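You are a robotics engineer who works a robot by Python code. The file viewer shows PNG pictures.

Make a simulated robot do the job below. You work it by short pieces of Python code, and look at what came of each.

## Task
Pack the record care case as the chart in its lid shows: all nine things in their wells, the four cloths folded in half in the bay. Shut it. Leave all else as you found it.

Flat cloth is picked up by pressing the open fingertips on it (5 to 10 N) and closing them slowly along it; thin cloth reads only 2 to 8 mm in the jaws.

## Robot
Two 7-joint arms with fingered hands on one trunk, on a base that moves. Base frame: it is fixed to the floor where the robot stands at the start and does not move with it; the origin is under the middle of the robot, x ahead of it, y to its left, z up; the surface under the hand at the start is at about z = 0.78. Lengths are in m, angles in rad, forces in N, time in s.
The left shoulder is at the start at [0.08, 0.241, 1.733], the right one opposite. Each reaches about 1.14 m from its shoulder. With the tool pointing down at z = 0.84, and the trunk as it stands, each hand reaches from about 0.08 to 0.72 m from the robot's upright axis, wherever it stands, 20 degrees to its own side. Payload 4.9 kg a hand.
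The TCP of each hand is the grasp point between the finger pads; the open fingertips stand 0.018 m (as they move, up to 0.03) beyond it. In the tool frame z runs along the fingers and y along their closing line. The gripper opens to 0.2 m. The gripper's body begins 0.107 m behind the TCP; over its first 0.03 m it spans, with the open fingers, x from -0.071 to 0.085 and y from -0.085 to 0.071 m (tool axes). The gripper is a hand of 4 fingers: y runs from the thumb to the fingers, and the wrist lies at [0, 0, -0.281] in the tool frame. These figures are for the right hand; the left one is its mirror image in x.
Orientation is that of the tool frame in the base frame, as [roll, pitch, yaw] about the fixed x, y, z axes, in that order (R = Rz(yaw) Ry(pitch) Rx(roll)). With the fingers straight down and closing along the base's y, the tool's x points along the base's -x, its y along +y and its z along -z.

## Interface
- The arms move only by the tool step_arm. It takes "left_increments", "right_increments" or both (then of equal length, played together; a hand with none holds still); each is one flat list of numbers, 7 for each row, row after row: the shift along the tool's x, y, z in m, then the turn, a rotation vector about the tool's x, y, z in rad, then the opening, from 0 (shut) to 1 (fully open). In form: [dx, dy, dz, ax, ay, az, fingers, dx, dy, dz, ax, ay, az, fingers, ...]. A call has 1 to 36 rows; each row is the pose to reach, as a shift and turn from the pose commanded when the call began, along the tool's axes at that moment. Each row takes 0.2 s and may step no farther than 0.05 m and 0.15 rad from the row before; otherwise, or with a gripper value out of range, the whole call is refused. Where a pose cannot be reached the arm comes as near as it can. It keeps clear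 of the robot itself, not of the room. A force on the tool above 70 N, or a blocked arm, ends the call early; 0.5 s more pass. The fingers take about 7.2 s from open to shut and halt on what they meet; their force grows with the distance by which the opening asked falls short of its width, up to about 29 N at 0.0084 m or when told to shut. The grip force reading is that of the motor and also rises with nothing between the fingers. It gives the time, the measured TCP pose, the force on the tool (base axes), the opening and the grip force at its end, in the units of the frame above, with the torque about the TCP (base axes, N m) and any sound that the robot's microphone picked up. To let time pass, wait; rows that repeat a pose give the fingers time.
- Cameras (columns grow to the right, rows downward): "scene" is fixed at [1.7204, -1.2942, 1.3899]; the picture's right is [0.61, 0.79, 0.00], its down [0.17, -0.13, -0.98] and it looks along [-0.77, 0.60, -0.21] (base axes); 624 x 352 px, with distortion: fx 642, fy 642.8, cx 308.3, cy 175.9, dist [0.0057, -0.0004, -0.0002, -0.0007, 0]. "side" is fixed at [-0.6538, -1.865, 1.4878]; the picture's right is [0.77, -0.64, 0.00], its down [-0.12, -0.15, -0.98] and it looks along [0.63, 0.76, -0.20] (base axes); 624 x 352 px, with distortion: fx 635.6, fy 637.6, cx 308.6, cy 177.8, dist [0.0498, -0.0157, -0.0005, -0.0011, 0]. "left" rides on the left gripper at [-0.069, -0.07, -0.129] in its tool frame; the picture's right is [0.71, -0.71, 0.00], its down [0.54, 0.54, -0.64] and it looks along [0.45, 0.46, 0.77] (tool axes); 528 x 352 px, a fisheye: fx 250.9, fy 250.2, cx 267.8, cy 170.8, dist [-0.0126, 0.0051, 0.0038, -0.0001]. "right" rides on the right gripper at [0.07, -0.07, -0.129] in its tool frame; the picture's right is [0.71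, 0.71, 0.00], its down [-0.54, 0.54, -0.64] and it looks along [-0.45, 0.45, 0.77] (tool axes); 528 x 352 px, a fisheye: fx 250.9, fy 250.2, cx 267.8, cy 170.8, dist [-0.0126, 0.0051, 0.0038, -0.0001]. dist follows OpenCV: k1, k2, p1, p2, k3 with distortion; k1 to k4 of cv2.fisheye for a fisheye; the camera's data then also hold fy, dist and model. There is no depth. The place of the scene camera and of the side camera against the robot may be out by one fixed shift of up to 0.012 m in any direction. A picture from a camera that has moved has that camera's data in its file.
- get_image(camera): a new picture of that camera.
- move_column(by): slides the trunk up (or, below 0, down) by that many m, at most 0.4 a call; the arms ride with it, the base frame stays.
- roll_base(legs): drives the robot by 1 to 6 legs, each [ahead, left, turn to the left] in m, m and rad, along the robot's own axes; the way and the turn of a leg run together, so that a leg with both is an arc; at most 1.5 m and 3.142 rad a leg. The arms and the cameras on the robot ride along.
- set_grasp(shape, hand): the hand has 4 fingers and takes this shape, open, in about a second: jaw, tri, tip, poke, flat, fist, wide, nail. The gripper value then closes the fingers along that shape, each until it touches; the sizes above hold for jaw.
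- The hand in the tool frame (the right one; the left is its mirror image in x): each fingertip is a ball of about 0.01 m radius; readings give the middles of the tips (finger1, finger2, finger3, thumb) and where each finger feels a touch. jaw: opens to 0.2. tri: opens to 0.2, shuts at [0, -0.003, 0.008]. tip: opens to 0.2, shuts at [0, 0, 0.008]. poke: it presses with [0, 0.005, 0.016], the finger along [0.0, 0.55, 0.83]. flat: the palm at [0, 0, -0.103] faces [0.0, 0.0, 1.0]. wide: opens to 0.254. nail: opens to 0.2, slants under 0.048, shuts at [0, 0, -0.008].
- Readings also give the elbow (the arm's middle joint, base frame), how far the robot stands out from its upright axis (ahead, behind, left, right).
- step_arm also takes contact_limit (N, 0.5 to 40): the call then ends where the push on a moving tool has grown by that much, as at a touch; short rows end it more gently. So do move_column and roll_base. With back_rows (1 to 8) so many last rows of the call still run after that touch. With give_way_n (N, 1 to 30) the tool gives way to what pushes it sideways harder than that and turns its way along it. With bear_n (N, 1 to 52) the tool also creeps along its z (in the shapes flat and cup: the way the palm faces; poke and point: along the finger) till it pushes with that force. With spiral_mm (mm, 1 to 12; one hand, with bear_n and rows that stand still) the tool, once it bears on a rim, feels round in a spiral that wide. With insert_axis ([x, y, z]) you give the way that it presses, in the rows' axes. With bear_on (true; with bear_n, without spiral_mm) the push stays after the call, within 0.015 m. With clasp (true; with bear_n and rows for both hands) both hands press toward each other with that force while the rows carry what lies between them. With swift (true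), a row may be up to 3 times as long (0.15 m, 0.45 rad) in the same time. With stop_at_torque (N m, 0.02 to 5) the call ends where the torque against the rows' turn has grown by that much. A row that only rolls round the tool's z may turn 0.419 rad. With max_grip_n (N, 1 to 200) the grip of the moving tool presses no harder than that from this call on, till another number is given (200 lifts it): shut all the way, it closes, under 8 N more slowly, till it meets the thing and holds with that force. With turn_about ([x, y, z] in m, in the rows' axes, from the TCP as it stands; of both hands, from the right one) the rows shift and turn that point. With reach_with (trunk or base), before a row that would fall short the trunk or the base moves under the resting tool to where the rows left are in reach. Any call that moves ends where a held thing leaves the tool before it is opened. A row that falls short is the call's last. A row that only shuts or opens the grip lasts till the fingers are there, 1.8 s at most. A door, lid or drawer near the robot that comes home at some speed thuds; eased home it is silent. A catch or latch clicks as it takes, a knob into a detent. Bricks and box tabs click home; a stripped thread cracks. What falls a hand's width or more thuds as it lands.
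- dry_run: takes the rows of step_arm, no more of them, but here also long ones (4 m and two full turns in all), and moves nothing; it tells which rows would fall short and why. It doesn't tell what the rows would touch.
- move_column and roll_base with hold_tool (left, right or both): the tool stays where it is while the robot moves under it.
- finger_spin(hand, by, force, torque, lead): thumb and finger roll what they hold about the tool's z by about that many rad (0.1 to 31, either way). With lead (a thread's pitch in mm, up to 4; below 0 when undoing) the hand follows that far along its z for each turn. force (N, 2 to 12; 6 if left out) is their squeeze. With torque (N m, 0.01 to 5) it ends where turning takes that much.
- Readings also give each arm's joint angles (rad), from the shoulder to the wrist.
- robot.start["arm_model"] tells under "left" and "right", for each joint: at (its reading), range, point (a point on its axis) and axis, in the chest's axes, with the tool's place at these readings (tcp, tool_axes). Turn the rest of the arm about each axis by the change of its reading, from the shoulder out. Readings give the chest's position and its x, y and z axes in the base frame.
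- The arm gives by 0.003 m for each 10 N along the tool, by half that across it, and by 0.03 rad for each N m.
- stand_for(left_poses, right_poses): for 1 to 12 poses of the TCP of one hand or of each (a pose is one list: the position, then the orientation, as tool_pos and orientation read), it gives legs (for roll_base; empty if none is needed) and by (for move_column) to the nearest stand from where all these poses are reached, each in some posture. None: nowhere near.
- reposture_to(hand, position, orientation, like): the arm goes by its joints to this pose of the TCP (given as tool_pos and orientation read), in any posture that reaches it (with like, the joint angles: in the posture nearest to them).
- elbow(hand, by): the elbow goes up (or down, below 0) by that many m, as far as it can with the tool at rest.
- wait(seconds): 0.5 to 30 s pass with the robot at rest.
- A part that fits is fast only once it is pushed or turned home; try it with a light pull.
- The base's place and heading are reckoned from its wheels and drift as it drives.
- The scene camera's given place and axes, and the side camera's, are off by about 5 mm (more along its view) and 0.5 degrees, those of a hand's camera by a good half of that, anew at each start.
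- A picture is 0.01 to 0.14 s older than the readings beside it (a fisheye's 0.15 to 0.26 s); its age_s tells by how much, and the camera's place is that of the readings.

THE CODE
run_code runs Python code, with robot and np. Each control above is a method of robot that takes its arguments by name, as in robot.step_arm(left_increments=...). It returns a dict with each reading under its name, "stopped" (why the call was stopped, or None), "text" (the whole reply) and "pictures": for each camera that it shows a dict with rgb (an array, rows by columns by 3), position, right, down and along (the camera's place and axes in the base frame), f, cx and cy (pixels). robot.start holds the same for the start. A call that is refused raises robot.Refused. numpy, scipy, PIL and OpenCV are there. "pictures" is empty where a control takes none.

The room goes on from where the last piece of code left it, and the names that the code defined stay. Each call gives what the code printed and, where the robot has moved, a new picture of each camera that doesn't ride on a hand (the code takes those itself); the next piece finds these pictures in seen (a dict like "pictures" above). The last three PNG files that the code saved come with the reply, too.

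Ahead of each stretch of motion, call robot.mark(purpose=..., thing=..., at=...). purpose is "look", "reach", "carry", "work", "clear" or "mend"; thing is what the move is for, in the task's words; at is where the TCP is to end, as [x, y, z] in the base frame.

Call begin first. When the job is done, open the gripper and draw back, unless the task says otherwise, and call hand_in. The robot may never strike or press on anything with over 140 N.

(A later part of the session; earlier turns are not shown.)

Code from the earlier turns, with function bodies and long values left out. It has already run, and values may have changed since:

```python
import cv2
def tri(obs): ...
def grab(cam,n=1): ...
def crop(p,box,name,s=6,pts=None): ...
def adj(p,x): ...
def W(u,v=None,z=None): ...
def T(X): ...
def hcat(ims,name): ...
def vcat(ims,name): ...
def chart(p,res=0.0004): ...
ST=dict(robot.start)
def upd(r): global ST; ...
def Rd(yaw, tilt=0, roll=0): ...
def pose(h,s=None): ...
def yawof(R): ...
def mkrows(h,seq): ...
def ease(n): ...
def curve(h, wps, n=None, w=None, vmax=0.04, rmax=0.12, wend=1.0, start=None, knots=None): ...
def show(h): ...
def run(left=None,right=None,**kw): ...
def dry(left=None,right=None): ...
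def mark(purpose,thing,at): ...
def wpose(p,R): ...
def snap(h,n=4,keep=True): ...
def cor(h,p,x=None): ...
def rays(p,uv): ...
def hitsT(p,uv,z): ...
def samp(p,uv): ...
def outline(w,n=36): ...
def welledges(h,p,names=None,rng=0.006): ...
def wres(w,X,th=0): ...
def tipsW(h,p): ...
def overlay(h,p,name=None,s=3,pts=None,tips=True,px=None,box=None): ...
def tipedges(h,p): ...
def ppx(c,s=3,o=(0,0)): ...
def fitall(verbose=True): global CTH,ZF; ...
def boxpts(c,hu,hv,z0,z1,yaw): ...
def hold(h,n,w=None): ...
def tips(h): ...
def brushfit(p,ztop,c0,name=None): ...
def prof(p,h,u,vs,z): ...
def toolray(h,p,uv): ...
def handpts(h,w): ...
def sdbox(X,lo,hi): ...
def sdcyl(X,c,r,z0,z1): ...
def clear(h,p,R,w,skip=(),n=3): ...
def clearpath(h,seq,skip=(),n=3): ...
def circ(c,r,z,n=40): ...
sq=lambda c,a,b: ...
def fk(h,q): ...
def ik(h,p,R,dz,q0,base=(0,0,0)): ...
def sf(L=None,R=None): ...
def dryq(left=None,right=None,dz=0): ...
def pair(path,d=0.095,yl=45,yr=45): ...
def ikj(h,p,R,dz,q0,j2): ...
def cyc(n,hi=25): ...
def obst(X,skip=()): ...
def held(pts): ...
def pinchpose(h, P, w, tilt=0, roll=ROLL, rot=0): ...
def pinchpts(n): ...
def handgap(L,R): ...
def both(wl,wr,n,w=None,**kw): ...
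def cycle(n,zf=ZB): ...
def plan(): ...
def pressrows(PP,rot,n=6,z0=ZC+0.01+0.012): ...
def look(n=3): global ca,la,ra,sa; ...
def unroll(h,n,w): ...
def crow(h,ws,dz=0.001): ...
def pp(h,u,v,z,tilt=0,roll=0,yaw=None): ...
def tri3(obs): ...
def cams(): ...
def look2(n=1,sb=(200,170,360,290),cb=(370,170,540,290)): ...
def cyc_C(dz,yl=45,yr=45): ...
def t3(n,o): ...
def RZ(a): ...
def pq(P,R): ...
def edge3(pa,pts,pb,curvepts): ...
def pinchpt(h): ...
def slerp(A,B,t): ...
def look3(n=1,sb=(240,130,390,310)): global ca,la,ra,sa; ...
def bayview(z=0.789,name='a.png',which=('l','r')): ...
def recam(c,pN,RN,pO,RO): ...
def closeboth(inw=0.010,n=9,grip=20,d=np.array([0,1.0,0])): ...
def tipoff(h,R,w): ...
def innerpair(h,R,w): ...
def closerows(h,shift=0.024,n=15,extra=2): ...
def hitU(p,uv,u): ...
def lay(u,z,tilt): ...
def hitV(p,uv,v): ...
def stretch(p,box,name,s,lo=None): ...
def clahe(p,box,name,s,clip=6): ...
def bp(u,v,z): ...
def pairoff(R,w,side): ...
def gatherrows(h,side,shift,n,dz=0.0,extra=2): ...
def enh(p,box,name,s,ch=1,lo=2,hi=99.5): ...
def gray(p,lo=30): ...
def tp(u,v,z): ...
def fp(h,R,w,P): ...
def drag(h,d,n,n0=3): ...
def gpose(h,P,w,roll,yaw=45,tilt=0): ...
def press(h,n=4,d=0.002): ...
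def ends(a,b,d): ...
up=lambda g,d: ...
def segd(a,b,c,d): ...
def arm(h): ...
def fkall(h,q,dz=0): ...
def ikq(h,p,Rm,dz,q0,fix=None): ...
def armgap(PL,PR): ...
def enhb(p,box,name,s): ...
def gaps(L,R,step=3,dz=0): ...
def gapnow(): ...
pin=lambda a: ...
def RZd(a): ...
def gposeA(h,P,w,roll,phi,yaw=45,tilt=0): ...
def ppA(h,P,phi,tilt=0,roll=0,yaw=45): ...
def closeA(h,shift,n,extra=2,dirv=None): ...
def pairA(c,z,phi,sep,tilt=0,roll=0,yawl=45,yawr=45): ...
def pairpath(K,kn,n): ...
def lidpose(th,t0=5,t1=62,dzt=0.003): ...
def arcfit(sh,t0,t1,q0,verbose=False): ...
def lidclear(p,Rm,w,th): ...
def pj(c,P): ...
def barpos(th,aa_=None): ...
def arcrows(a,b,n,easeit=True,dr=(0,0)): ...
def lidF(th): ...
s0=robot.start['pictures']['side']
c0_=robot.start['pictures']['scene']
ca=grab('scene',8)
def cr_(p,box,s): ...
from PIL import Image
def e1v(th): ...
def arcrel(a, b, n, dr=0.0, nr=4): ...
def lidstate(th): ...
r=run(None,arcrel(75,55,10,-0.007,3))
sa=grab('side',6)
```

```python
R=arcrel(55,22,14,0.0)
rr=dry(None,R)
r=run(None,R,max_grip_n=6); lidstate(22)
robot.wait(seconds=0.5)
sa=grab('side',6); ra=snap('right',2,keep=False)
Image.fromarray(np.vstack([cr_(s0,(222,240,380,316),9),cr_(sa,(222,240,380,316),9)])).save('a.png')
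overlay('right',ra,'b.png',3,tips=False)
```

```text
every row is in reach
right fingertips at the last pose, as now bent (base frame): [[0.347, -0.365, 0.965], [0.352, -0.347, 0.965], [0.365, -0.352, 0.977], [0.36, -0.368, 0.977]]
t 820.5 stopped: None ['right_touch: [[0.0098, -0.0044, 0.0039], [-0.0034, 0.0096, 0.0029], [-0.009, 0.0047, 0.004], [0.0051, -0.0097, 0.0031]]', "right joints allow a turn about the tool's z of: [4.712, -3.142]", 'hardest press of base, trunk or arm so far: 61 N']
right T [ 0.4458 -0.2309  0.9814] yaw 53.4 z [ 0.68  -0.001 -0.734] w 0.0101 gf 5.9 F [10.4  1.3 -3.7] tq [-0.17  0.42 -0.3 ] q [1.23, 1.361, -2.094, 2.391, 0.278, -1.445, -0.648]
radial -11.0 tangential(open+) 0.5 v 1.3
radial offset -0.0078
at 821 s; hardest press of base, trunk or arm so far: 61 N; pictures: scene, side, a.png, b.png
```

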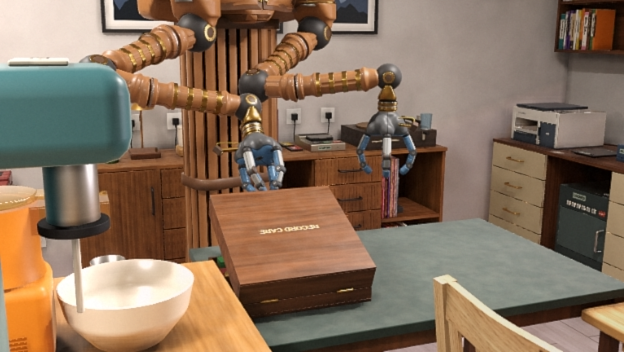

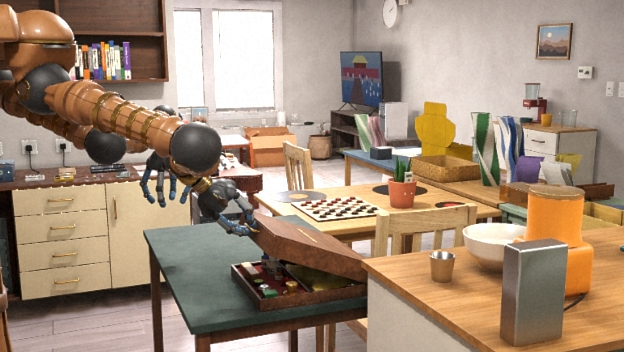

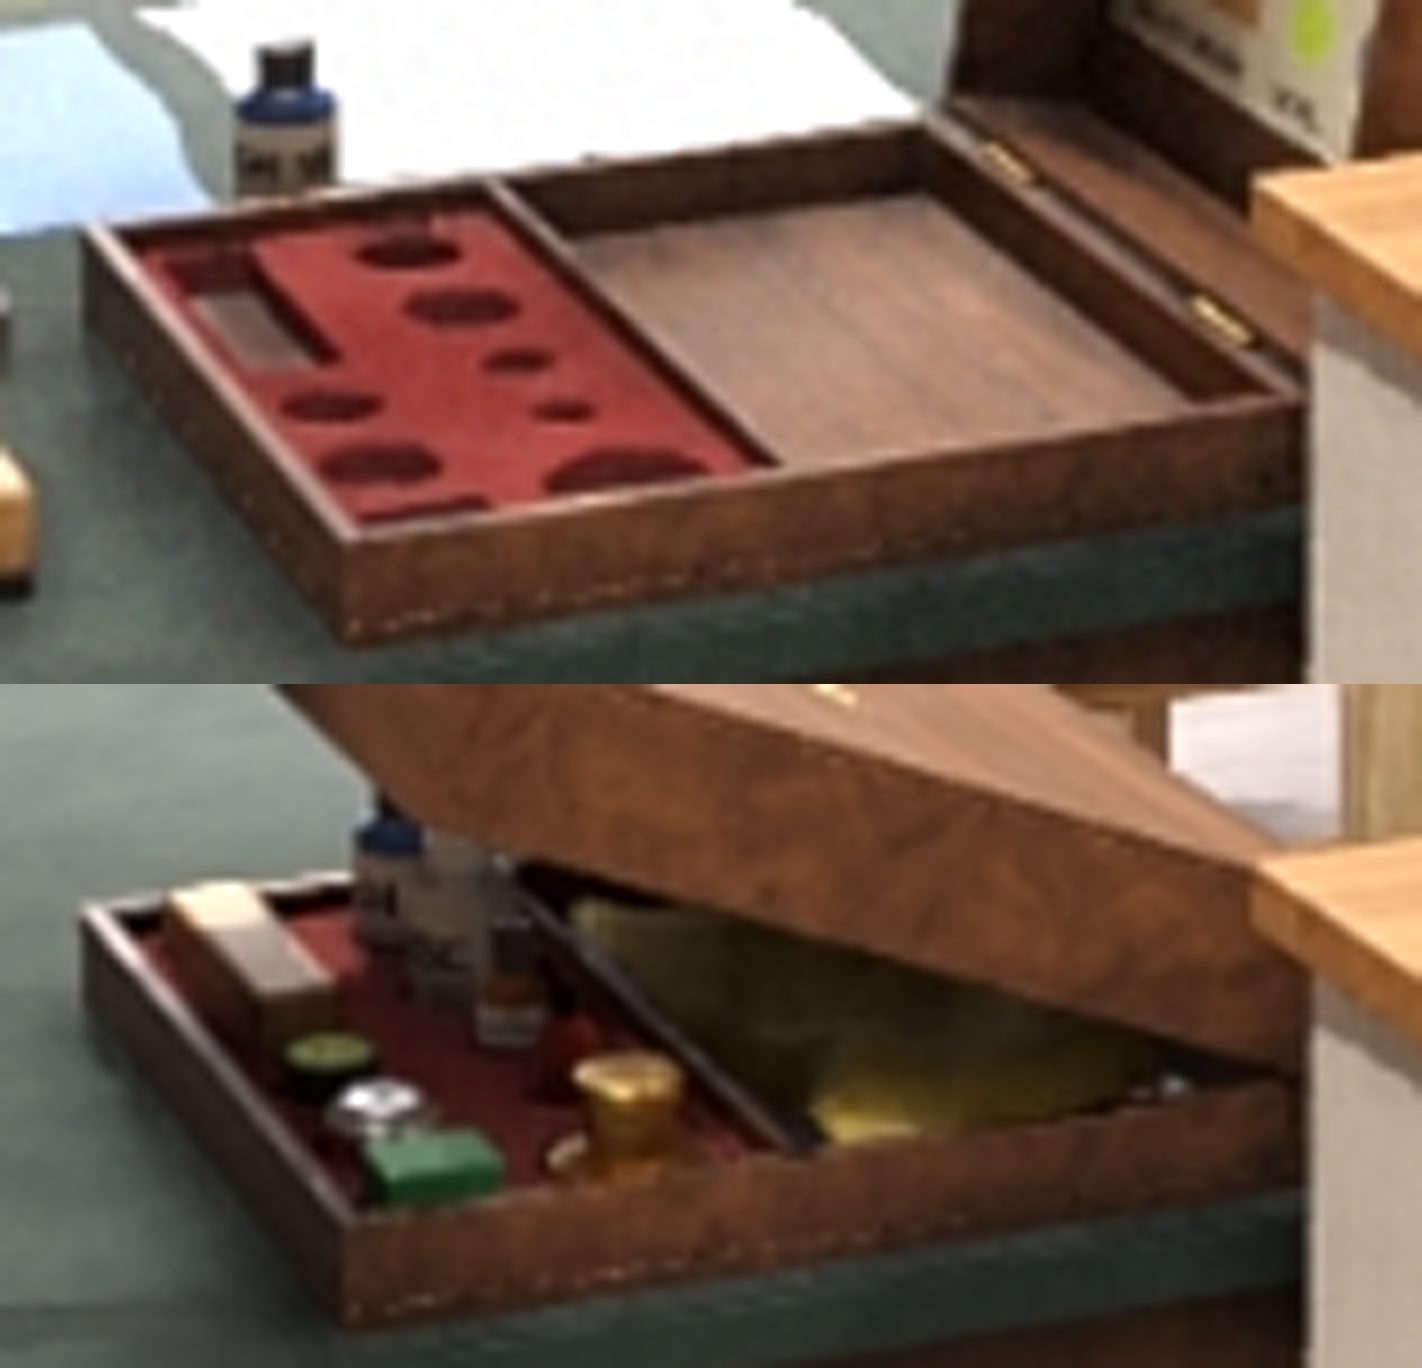

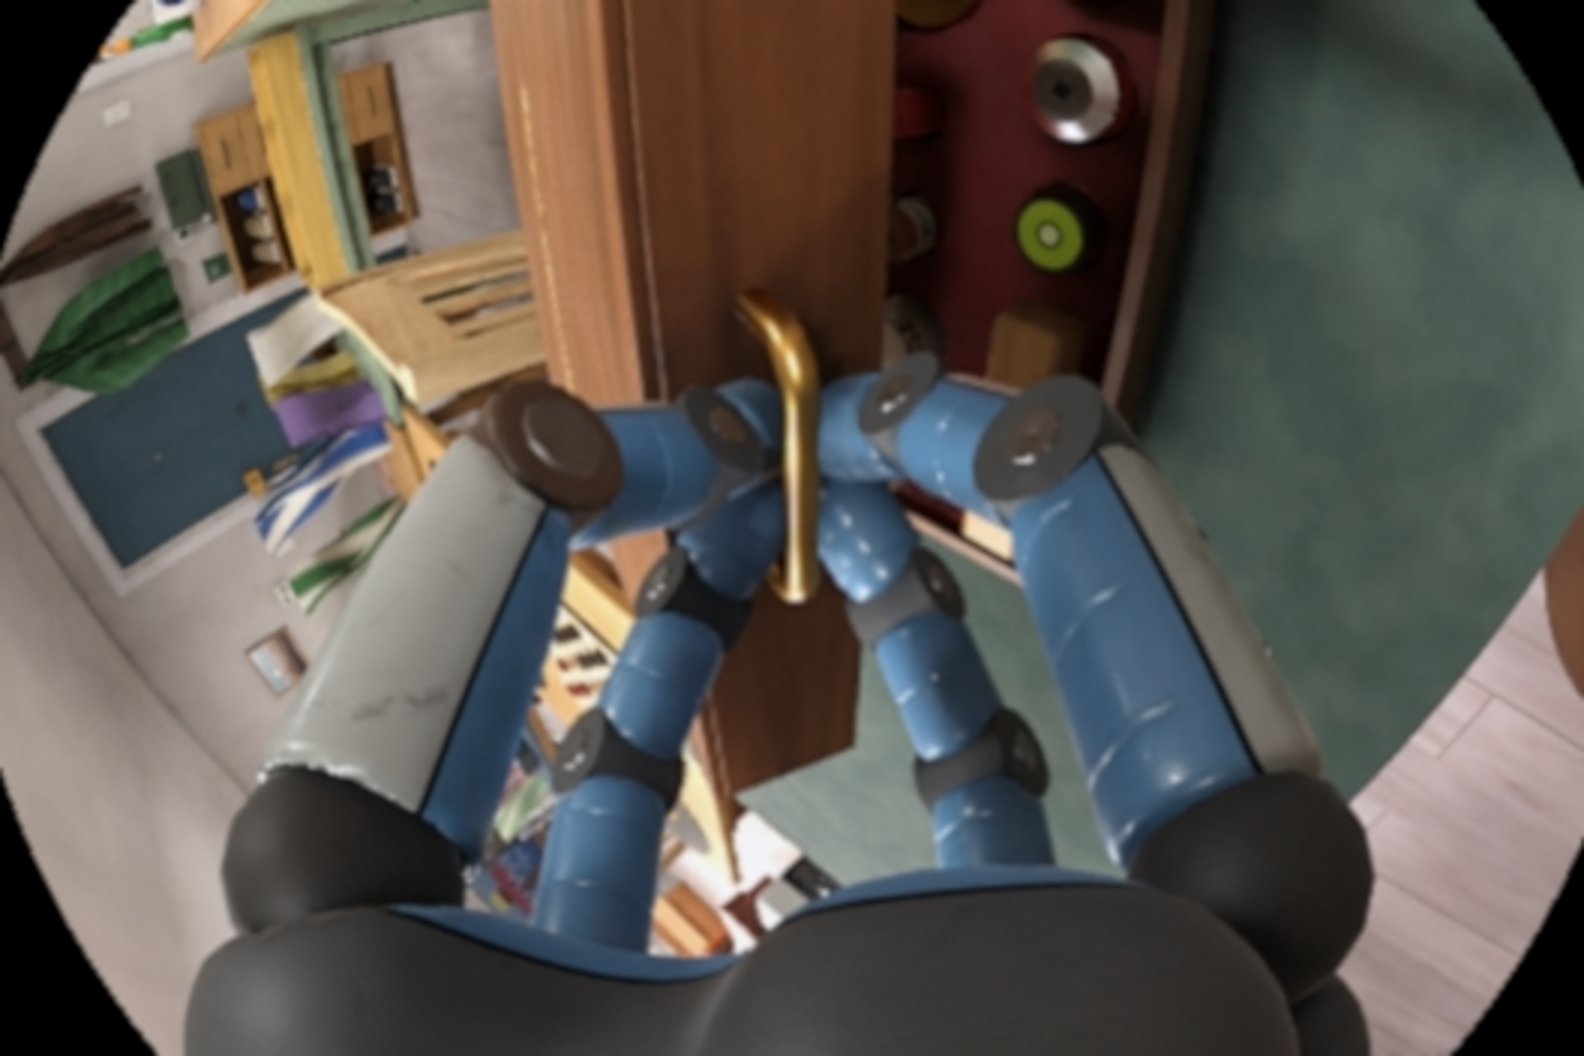

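```python
R=arcrel(22,3,10,-0.001)
rr=dry(None,R)
r=run(None,R); lidstate(3)
R=arcrel(3,-2,10,0.0)
r=run(None,R,contact_limit=6); print(r['text']); lidstate(0)
robot.wait(seconds=0.5)
sa=grab('side',6); ra=snap('right',3,keep=False); ca=grab('scene',6)
crop(sa,(205,215,385,320),'a.png',8); overlay('right',ra,'b.png',3,tips=False); crop(ca,(195,205,395,330),'c.png',7)
```

```text
every row is in reach
right fingertips at the last pose, as now bent (base frame): [[0.315, -0.356, 0.854], [0.321, -0.337, 0.853], [0.334, -0.341, 0.869], [0.328, -0.359, 0.867]]
t 823.4 stopped: None ['right_touch: [[0.0091, -0.0051, 0.0028], [-0.0041, 0.0091, 0.0032], [-0.0085, 0.0035, 0.0033], [0.0021, -0.0104, 0.0059]]', "right joints allow a turn about the tool's z of: [4.189, -2.793]", 'hardest press of base, trunk or arm so far: 61 N']
right T [ 0.4107 -0.2311  0.8731] yaw 56.9 z [ 0.757  0.002 -0.653] w 0.0101 gf 5.7 F [ 8.8  3.  -0.6] tq [-0.24  0.31 -0.53] q [1.244, 1.194, -2.389, 2.265, -0.148, -1.426, -0.525]
radial -8.8 tangential(open+) -0.1 v 3.0
radial offset -0.0086
t 825.8 stopped: stopped in row 9 (right hand): the force on the tool changed by as much as was asked; the commanded pose now lies on the row's line, as far along as the tool got ['right_touch: [[0.0094, -0.0045, 0.003], [-0.0038, 0.0089, 0.0016], [-0.008, 0.0019, 0.0019], [0.0018, -0.0096, 0.0061]]', "right joints allow a turn about the tool's z of: [4.189, -2.793]", 'hardest press of base, trunk or arm so far: 61 N', "stopped in row 9 (right hand): the force on the tool changed by as much as was asked; the commanded pose now lies on the row's line, as far along as the tool got"]
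right T [ 0.4086 -0.231   0.8524] yaw 57.4 z [ 0.767  0.005 -0.642] w 0.0112 gf 6.2 F [ 6.6  1.  -4. ] tq [-0.01  0.28 -0.27] q [1.244, 1.168, -2.428, 2.222, -0.204, -1.408, -0.501]
t: 825.8
left_tool_pos: [0.3295, 0.1044, 0.9889]
left_orientation: [3.136, 0.002, -2.323]
left_contact_force: [-0.5, 1.1, 0.7]
left_torque: [-0.22, 0.01, 0.09]
left_gripper_width: 0.0854
left_grasp_force: 0.1
left_shape: jaw
left_fingertips: [[-0.053, 0.0007, 0.0075], [0.0, 0.0515, 0.0088], [0.0524, -0.0003, 0.0083], [-0.0003, -0.052, 0.008]]
left_joint angles: [-1.22, 1.201, 1.623, 2.047, -1.216, -1.691, 1.574]
left_elbow: [0.015, -0.166, 1.235]
right_tool_pos: [0.3172, -0.346, 0.8524]
right_orientation: [-2.443, 0.576, -2.454]
right_contact_force: [6.6, -1.1, -4.0]
right_torque: [0.08, 0.27, -0.27]
right_gripper_width: 0.0112
right_grasp_force: 6.2
right_shape: jaw
right_fingertips: [[0.013, 0.0005, 0.0071], [-0.0004, 0.0138, 0.0069], [-0.0131, 0.0001, 0.0074], [0.0001, -0.0123, 0.0072]]
right_touch: [[0.0094, -0.0045, 0.003], [-0.0038, 0.0089, 0.0016], [-0.008, 0.0019, 0.0019], [0.0018, -0.0096, 0.0061]]
right_joint angles: [1.244, 1.168, -2.428, 2.222, -0.204, -1.408, -0.501]
right_elbow: [-0.014, -0.641, 1.195]
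right joints allow a turn about the tool's z of: [4.189, -2.793]
trunk travel left (down, up): [-0.417, 0.423]
robot x, y, heading: [-0.2471, -0.0325, -0.001]
stands out: [0.7, 0.3, 0.34, 0.69]
chest position: [-0.2416, -0.0343, 1.399]
chest axes: [[1.0, -0.0005, -0.004], [0.0005, 1.0, 0.0027], [0.004, -0.0027, 1.0]]
hardest press of base, trunk or arm so far: 61 N
stopped in row 9 (right hand): the force on the tool changed by as much as was asked; the commanded pose now lies on the row's line, as far along as the tool got
radial -6.6 tangential(open+) -4.0 v 1.0
radial offset -0.0089
at 826 s; hardest press of base, trunk or arm so far: 61 N; pictures: scene, side, a.png, b.png, c.png
```

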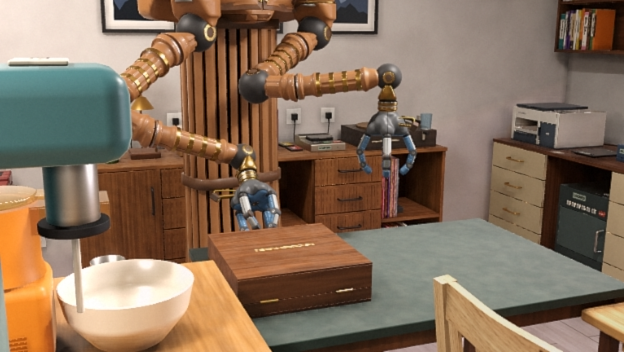

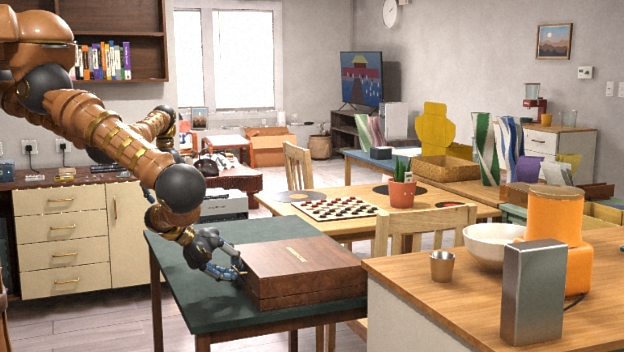

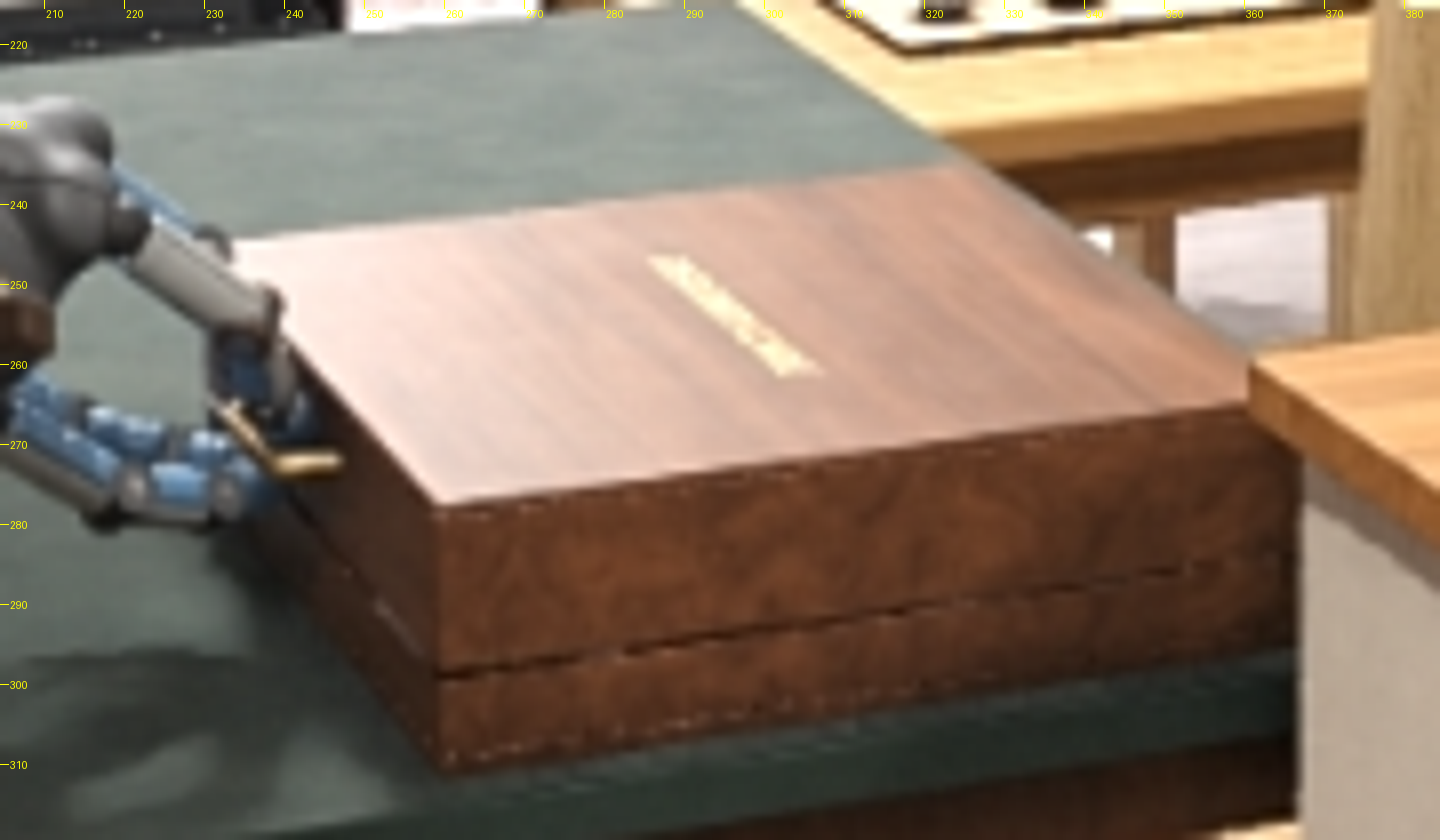

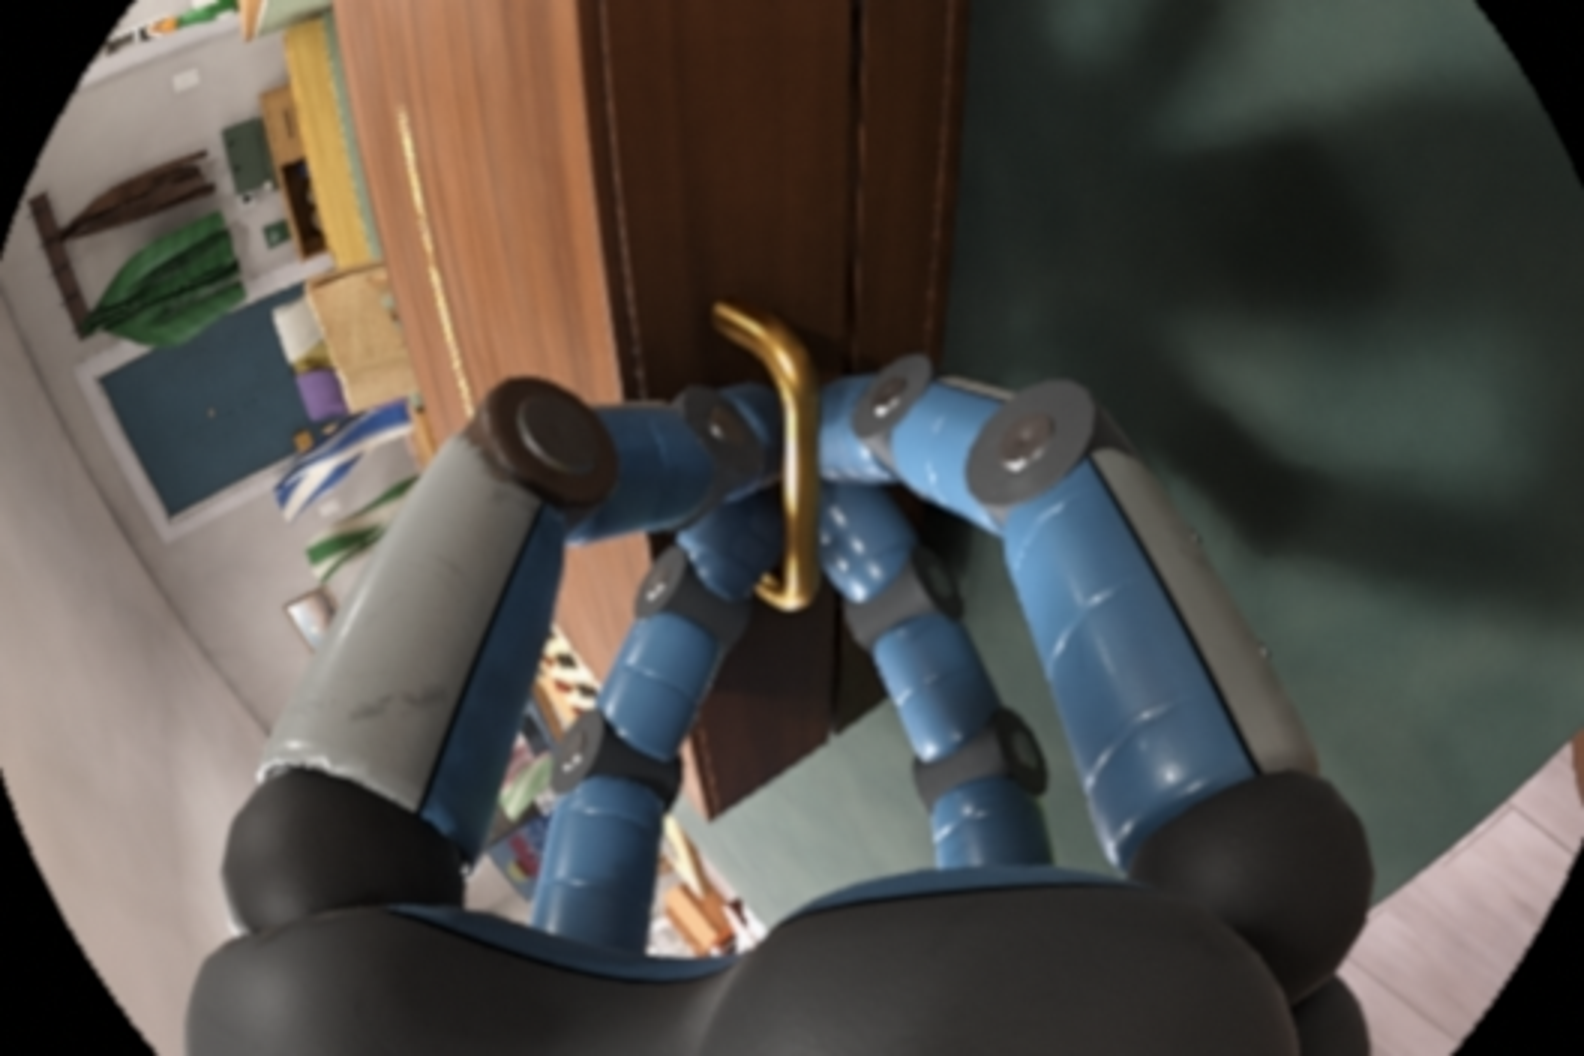

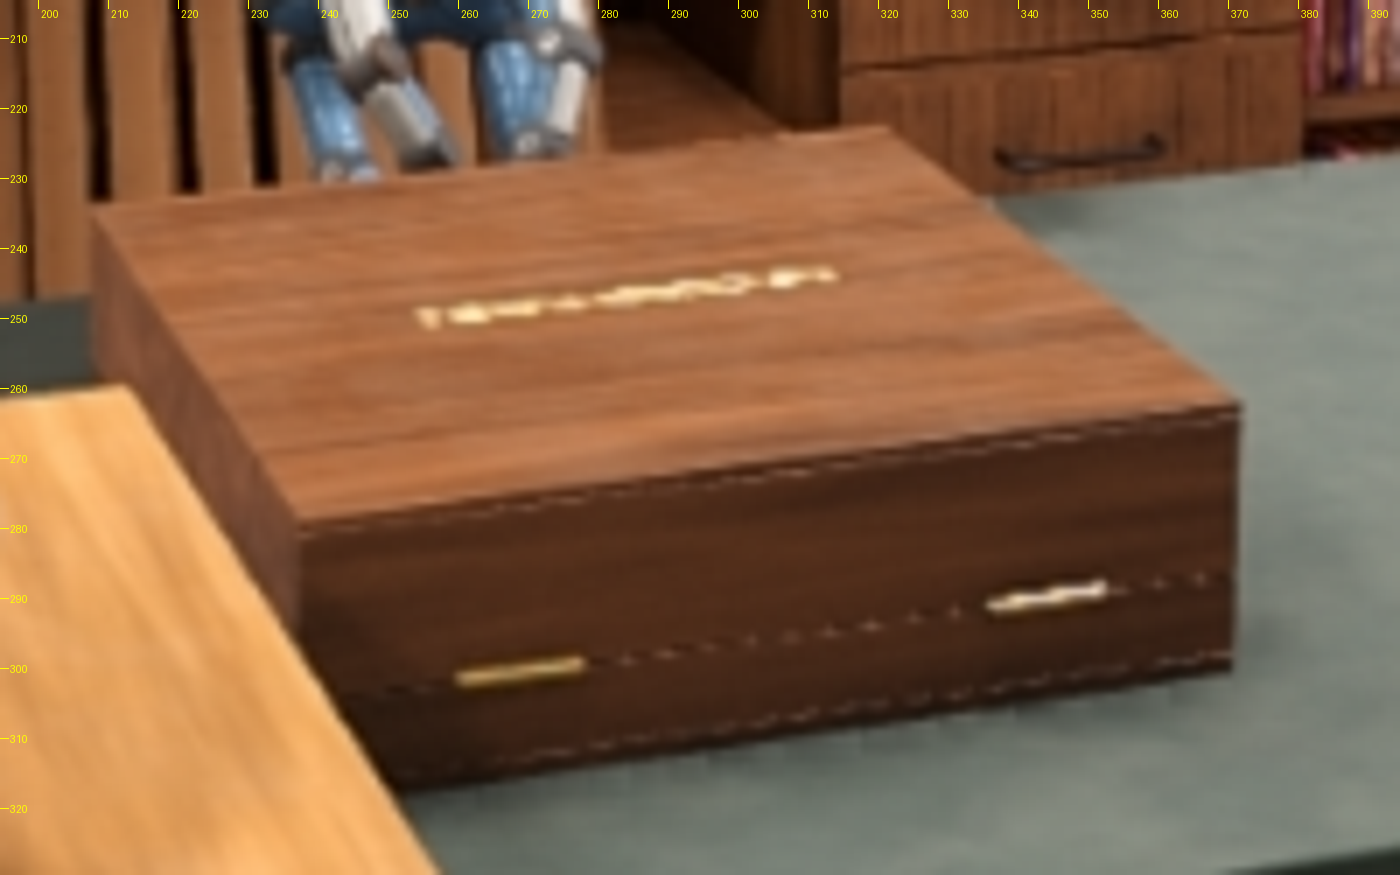

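```python
p,Rm=pose('right')
R=[(p+[0.0002*i,0,-0.0012*i],Rm,0.0) for i in range(1,9)]
r=run(None,R,contact_limit=11); print([l for l in r['text'].split('\n') if 'sound' in l or 'click' in l or 'thud' in l]); lidstate(0)
r=upd(robot.wait(seconds=0.5)); show('right')
sa=grab('side',8); ra=snap('right',3,keep=False)
crop(sa,(205,215,385,320),'a.png',8); overlay('right',ra,'b.png',3,tips=False)
```

```text
t 828.4 stopped: stopped in row 8 (right hand): the force on the tool changed by as much as was asked; the commanded pose now lies on the row's line, as far along as the tool got ['right_touch: [[0.0087, -0.0041, 0.0027], [-0.0038, 0.009, 0.0012], [-0.0082, 0.0014, 0.0042], [0.0016, -0.0104, 0.0076]]', "right joints allow a turn about the tool's z of: [4.189, -2.793]", 'hardest press of base, trunk or arm so far: 61 N', "stopped in row 8 (right hand): the force on the tool changed by as much as was asked; the commanded pose now lies on the row's line, as far along as the tool got"]
right T [ 0.4085 -0.2314  0.8509] yaw 57.4 z [ 0.766  0.004 -0.643] w 0.0109 gf 5.9 F [ 7.6  1.3 -4.1] tq [-0.07  0.48 -0.29] q [1.244, 1.168, -2.429, 2.22, -0.206, -1.407, -0.499]
[]
radial -7.6 tangential(open+) -4.1 v 1.3
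radial offset -0.0088
right T [ 0.4084 -0.2314  0.851 ] yaw 57.4 z [ 0.766  0.004 -0.643] w 0.0105 gf 6.3 F [ 8.6  1.5 -4. ] tq [-0.1   0.49 -0.28] q [1.244, 1.168, -2.429, 2.22, -0.206, -1.407, -0.499]
at 829 s; hardest press of base, trunk or arm so far: 61 N; pictures: scene, side, a.png, b.png
```

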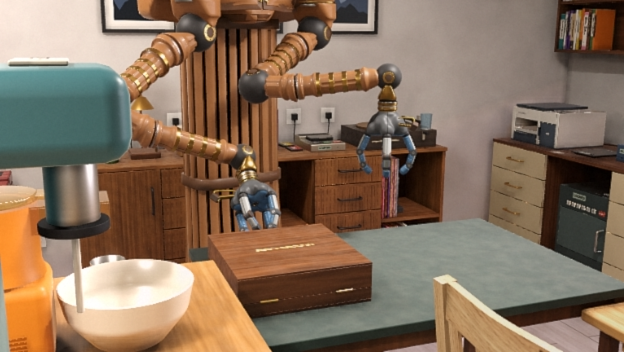

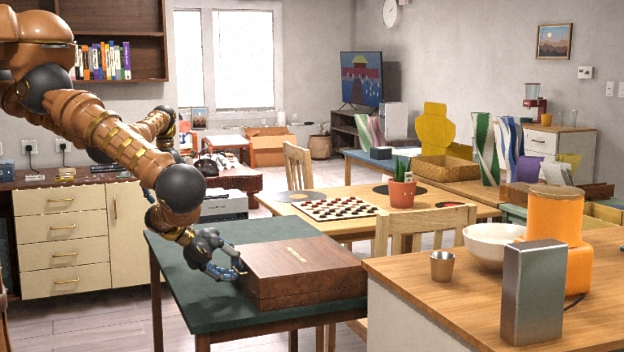

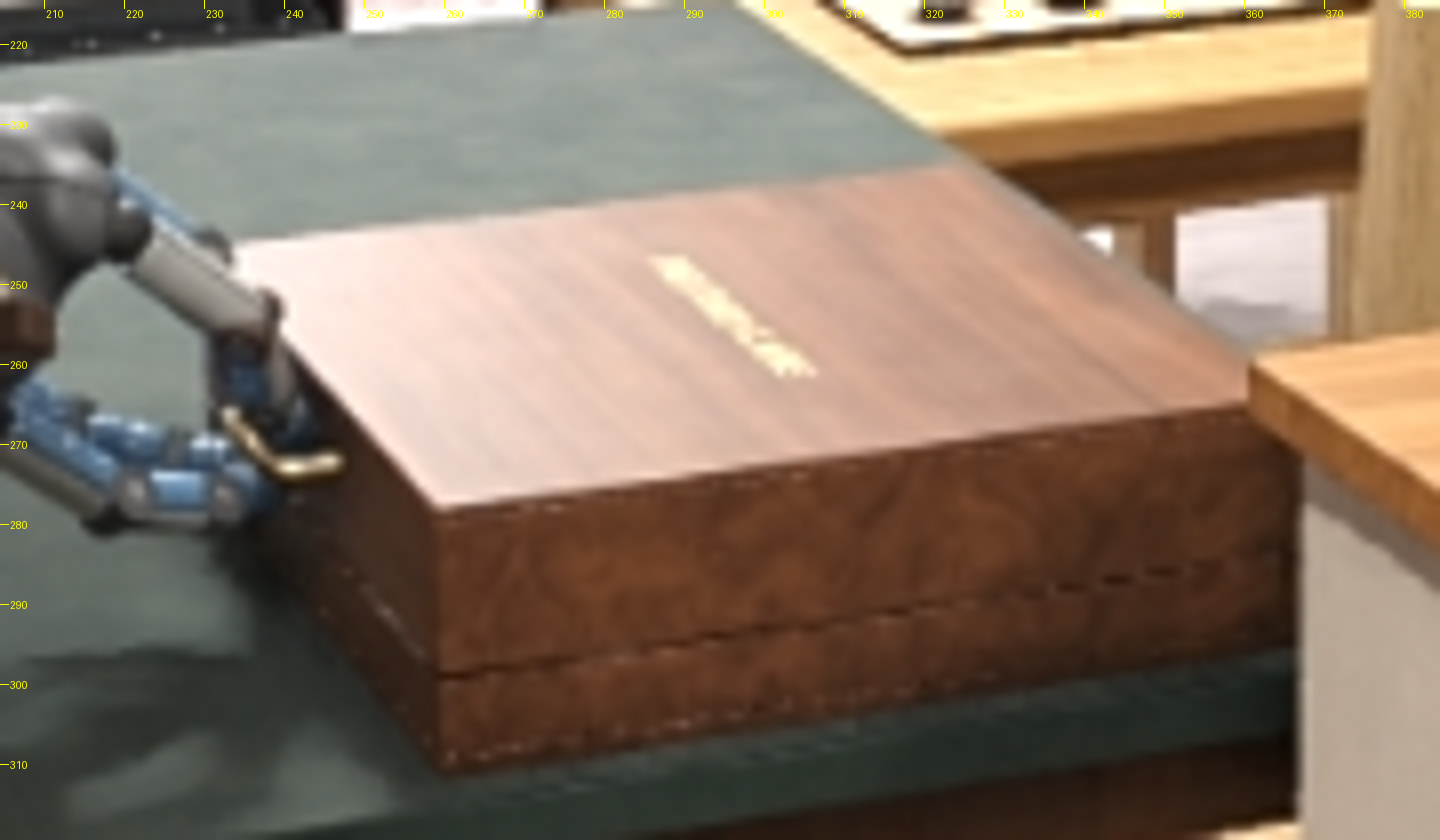

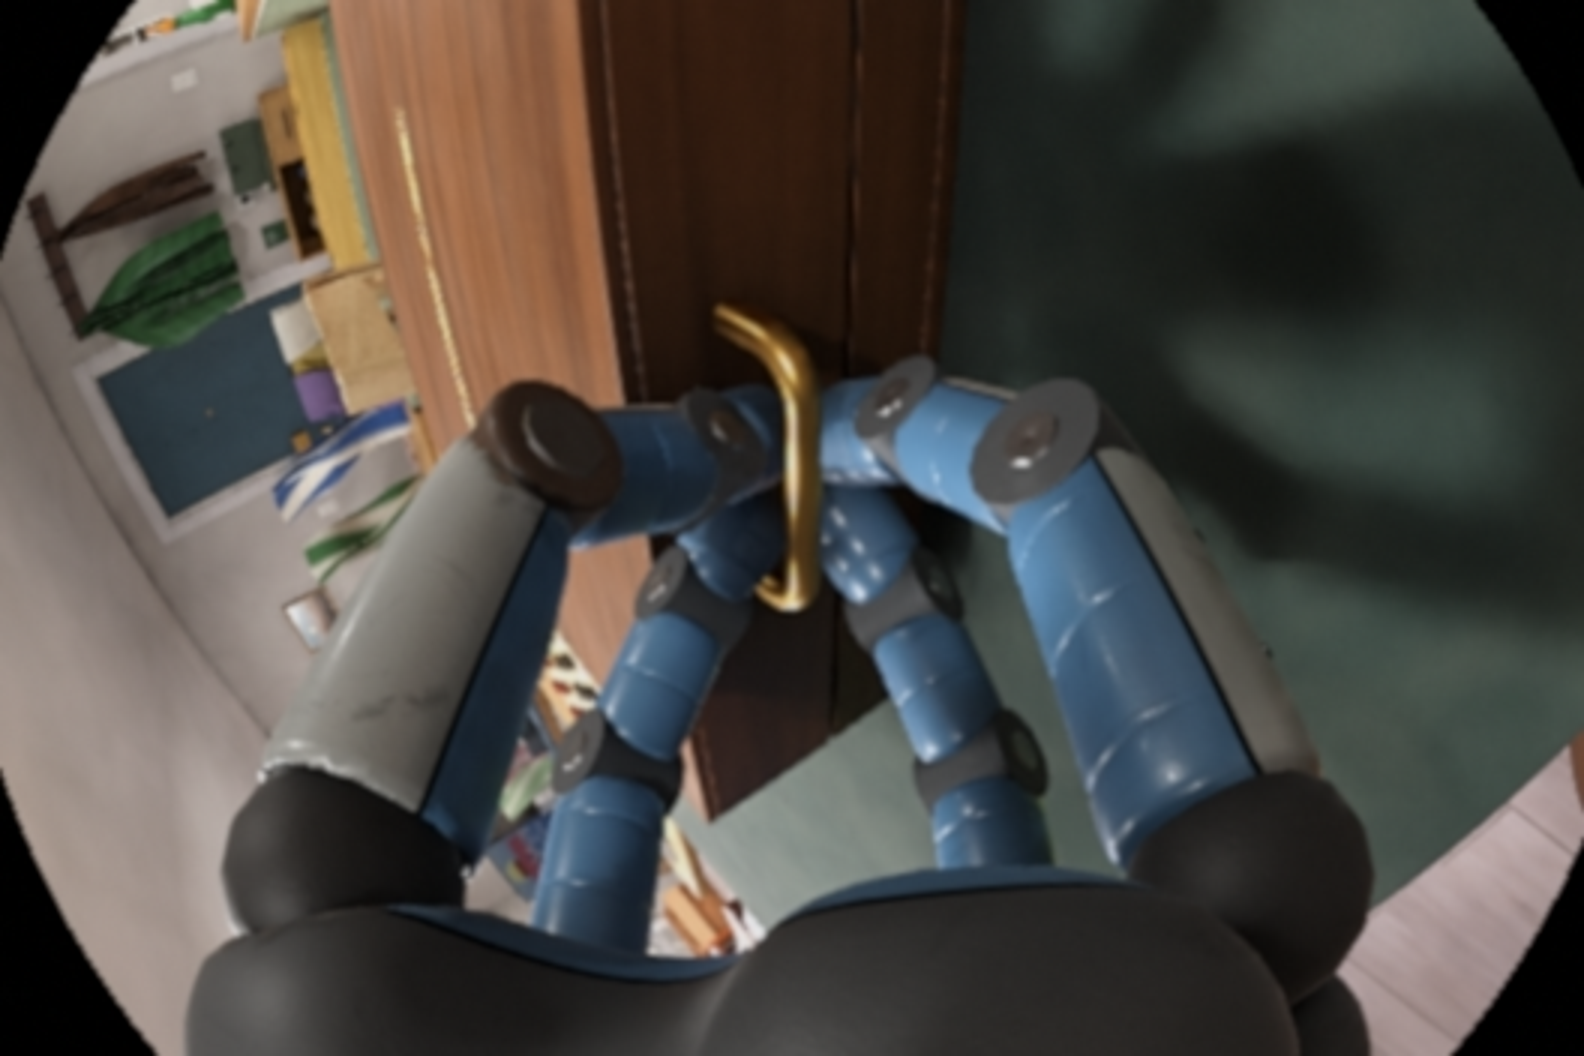

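```python
p,Rm=pose('right'); z=Rm[:,2]
R=[(p+[0,0,-0.0015],Rm,0.0),(p+[-0.0005,0,-0.002],Rm,0.16),(p+[-0.002,0,-0.002],Rm,0.16),(p+[-0.0035,0,-0.0015],Rm,0.16),(p+[-0.005,0,-0.001],Rm,0.16),(p+[-0.007,0,0.0],Rm,0.16)]
end=(np.array([0.335,-0.30,0.96]),Rd(45,25,0))
R2=curve('right',[(p+[-0.007,0,0]-z*0.035,None),end],n=12,start=(R[-1][0],Rm))
R2=[(a,b,min(0.5,0.16+0.035*max(0,i-2))) for i,(a,b,g) in enumerate(R2)]
R=R+R2
print([lidclear(a,b,g*0.2,0)[0] for a,b,g in R])
rr=dry(None,R)
if 'every row is in reach' in rr['text']:
    mark('clear','case lid',end[0])
    r=run(None,R); print(r['text'])
    robot.wait(seconds=0.5)
    sa=grab('side',8); ra=snap('right',3,keep=False); ca=grab('scene',8)
    crop(sa,(205,215,385,320),'a.png',8); overlay('right',ra,'b.png',3,tips=False); crop(ca,(195,205,395,330),'c.png',7)
```

```text
[-0.0011, -0.007, -0.0055, -0.004, -0.0025, -0.0005, 0.0047, 0.0126, 0.0216, 0.0284, 0.0378, 0.0486, 0.0598, 0.0703, 0.0794, 0.0867, 0.092, 0.0954]
every row is in reach
right fingertips at the last pose, as now bent (base frame): [[0.218, -0.395, 0.944], [0.223, -0.376, 0.943], [0.239, -0.382, 0.952], [0.233, -0.399, 0.951]]
t 834.4 stopped: None ["right joints allow a turn about the tool's z of: [4.363, -2.967]", 'hardest press of base, trunk or arm so far: 61 N']
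right T [ 0.3345 -0.2992  0.9535] yaw 48.2 z [ 0.436 -0.008 -0.9  ] w 0.0945 gf 0.0 F [-0.4  0.9  0.5] tq [-0.17  0.02 -0.15] q [1.407, 1.477, -2.18, 2.525, 0.534, -1.337, -0.707]
t: 834.4
left_tool_pos: [0.3294, 0.1042, 0.989]
left_orientation: [3.136, 0.002, -2.323]
left_contact_force: [-0.9, 1.6, 0.9]
left_torque: [-0.31, -0.15, 0.05]
left_gripper_width: 0.0854
left_grasp_force: 0.0
left_shape: jaw
left_fingertips: [[-0.053, 0.0007, 0.0075], [0.0, 0.0515, 0.0088], [0.0524, -0.0003, 0.0083], [-0.0003, -0.052, 0.008]]
left_joint angles: [-1.218, 1.201, 1.623, 2.046, -1.216, -1.691, 1.574]
left_elbow: [0.015, -0.166, 1.235]
right_tool_pos: [0.2257, -0.3879, 0.9535]
right_orientation: [-2.805, 0.307, -2.615]
right_contact_force: [-0.1, 1.0, 0.5]
right_torque: [-0.16, 0.07, -0.15]
right_gripper_width: 0.0945
right_grasp_force: 0.0
right_shape: jaw
right_fingertips: [[0.0572, 0.0002, 0.0082], [-0.0003, 0.0572, 0.0079], [-0.0577, 0.0002, 0.0082], [0.0002, -0.0568, 0.0079]]
right_joint angles: [1.407, 1.477, -2.18, 2.525, 0.534, -1.337, -0.707]
right_elbow: [-0.061, -0.703, 1.334]
right joints allow a turn about the tool's z of: [4.363, -2.967]
trunk travel left (down, up): [-0.417, 0.423]
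robot x, y, heading: [-0.2471, -0.0325, -0.001]
stands out: [0.7, 0.3, 0.34, 0.75]
chest position: [-0.2426, -0.0345, 1.3992]
chest axes: [[1.0, -0.0006, -0.0032], [0.0006, 1.0, 0.0028], [0.0032, -0.0028, 1.0]]
hardest press of base, trunk or arm so far: 61 N
at 835 s; hardest press of base, trunk or arm so far: 61 N; pictures: scene, side, a.png, b.png, c.png
```

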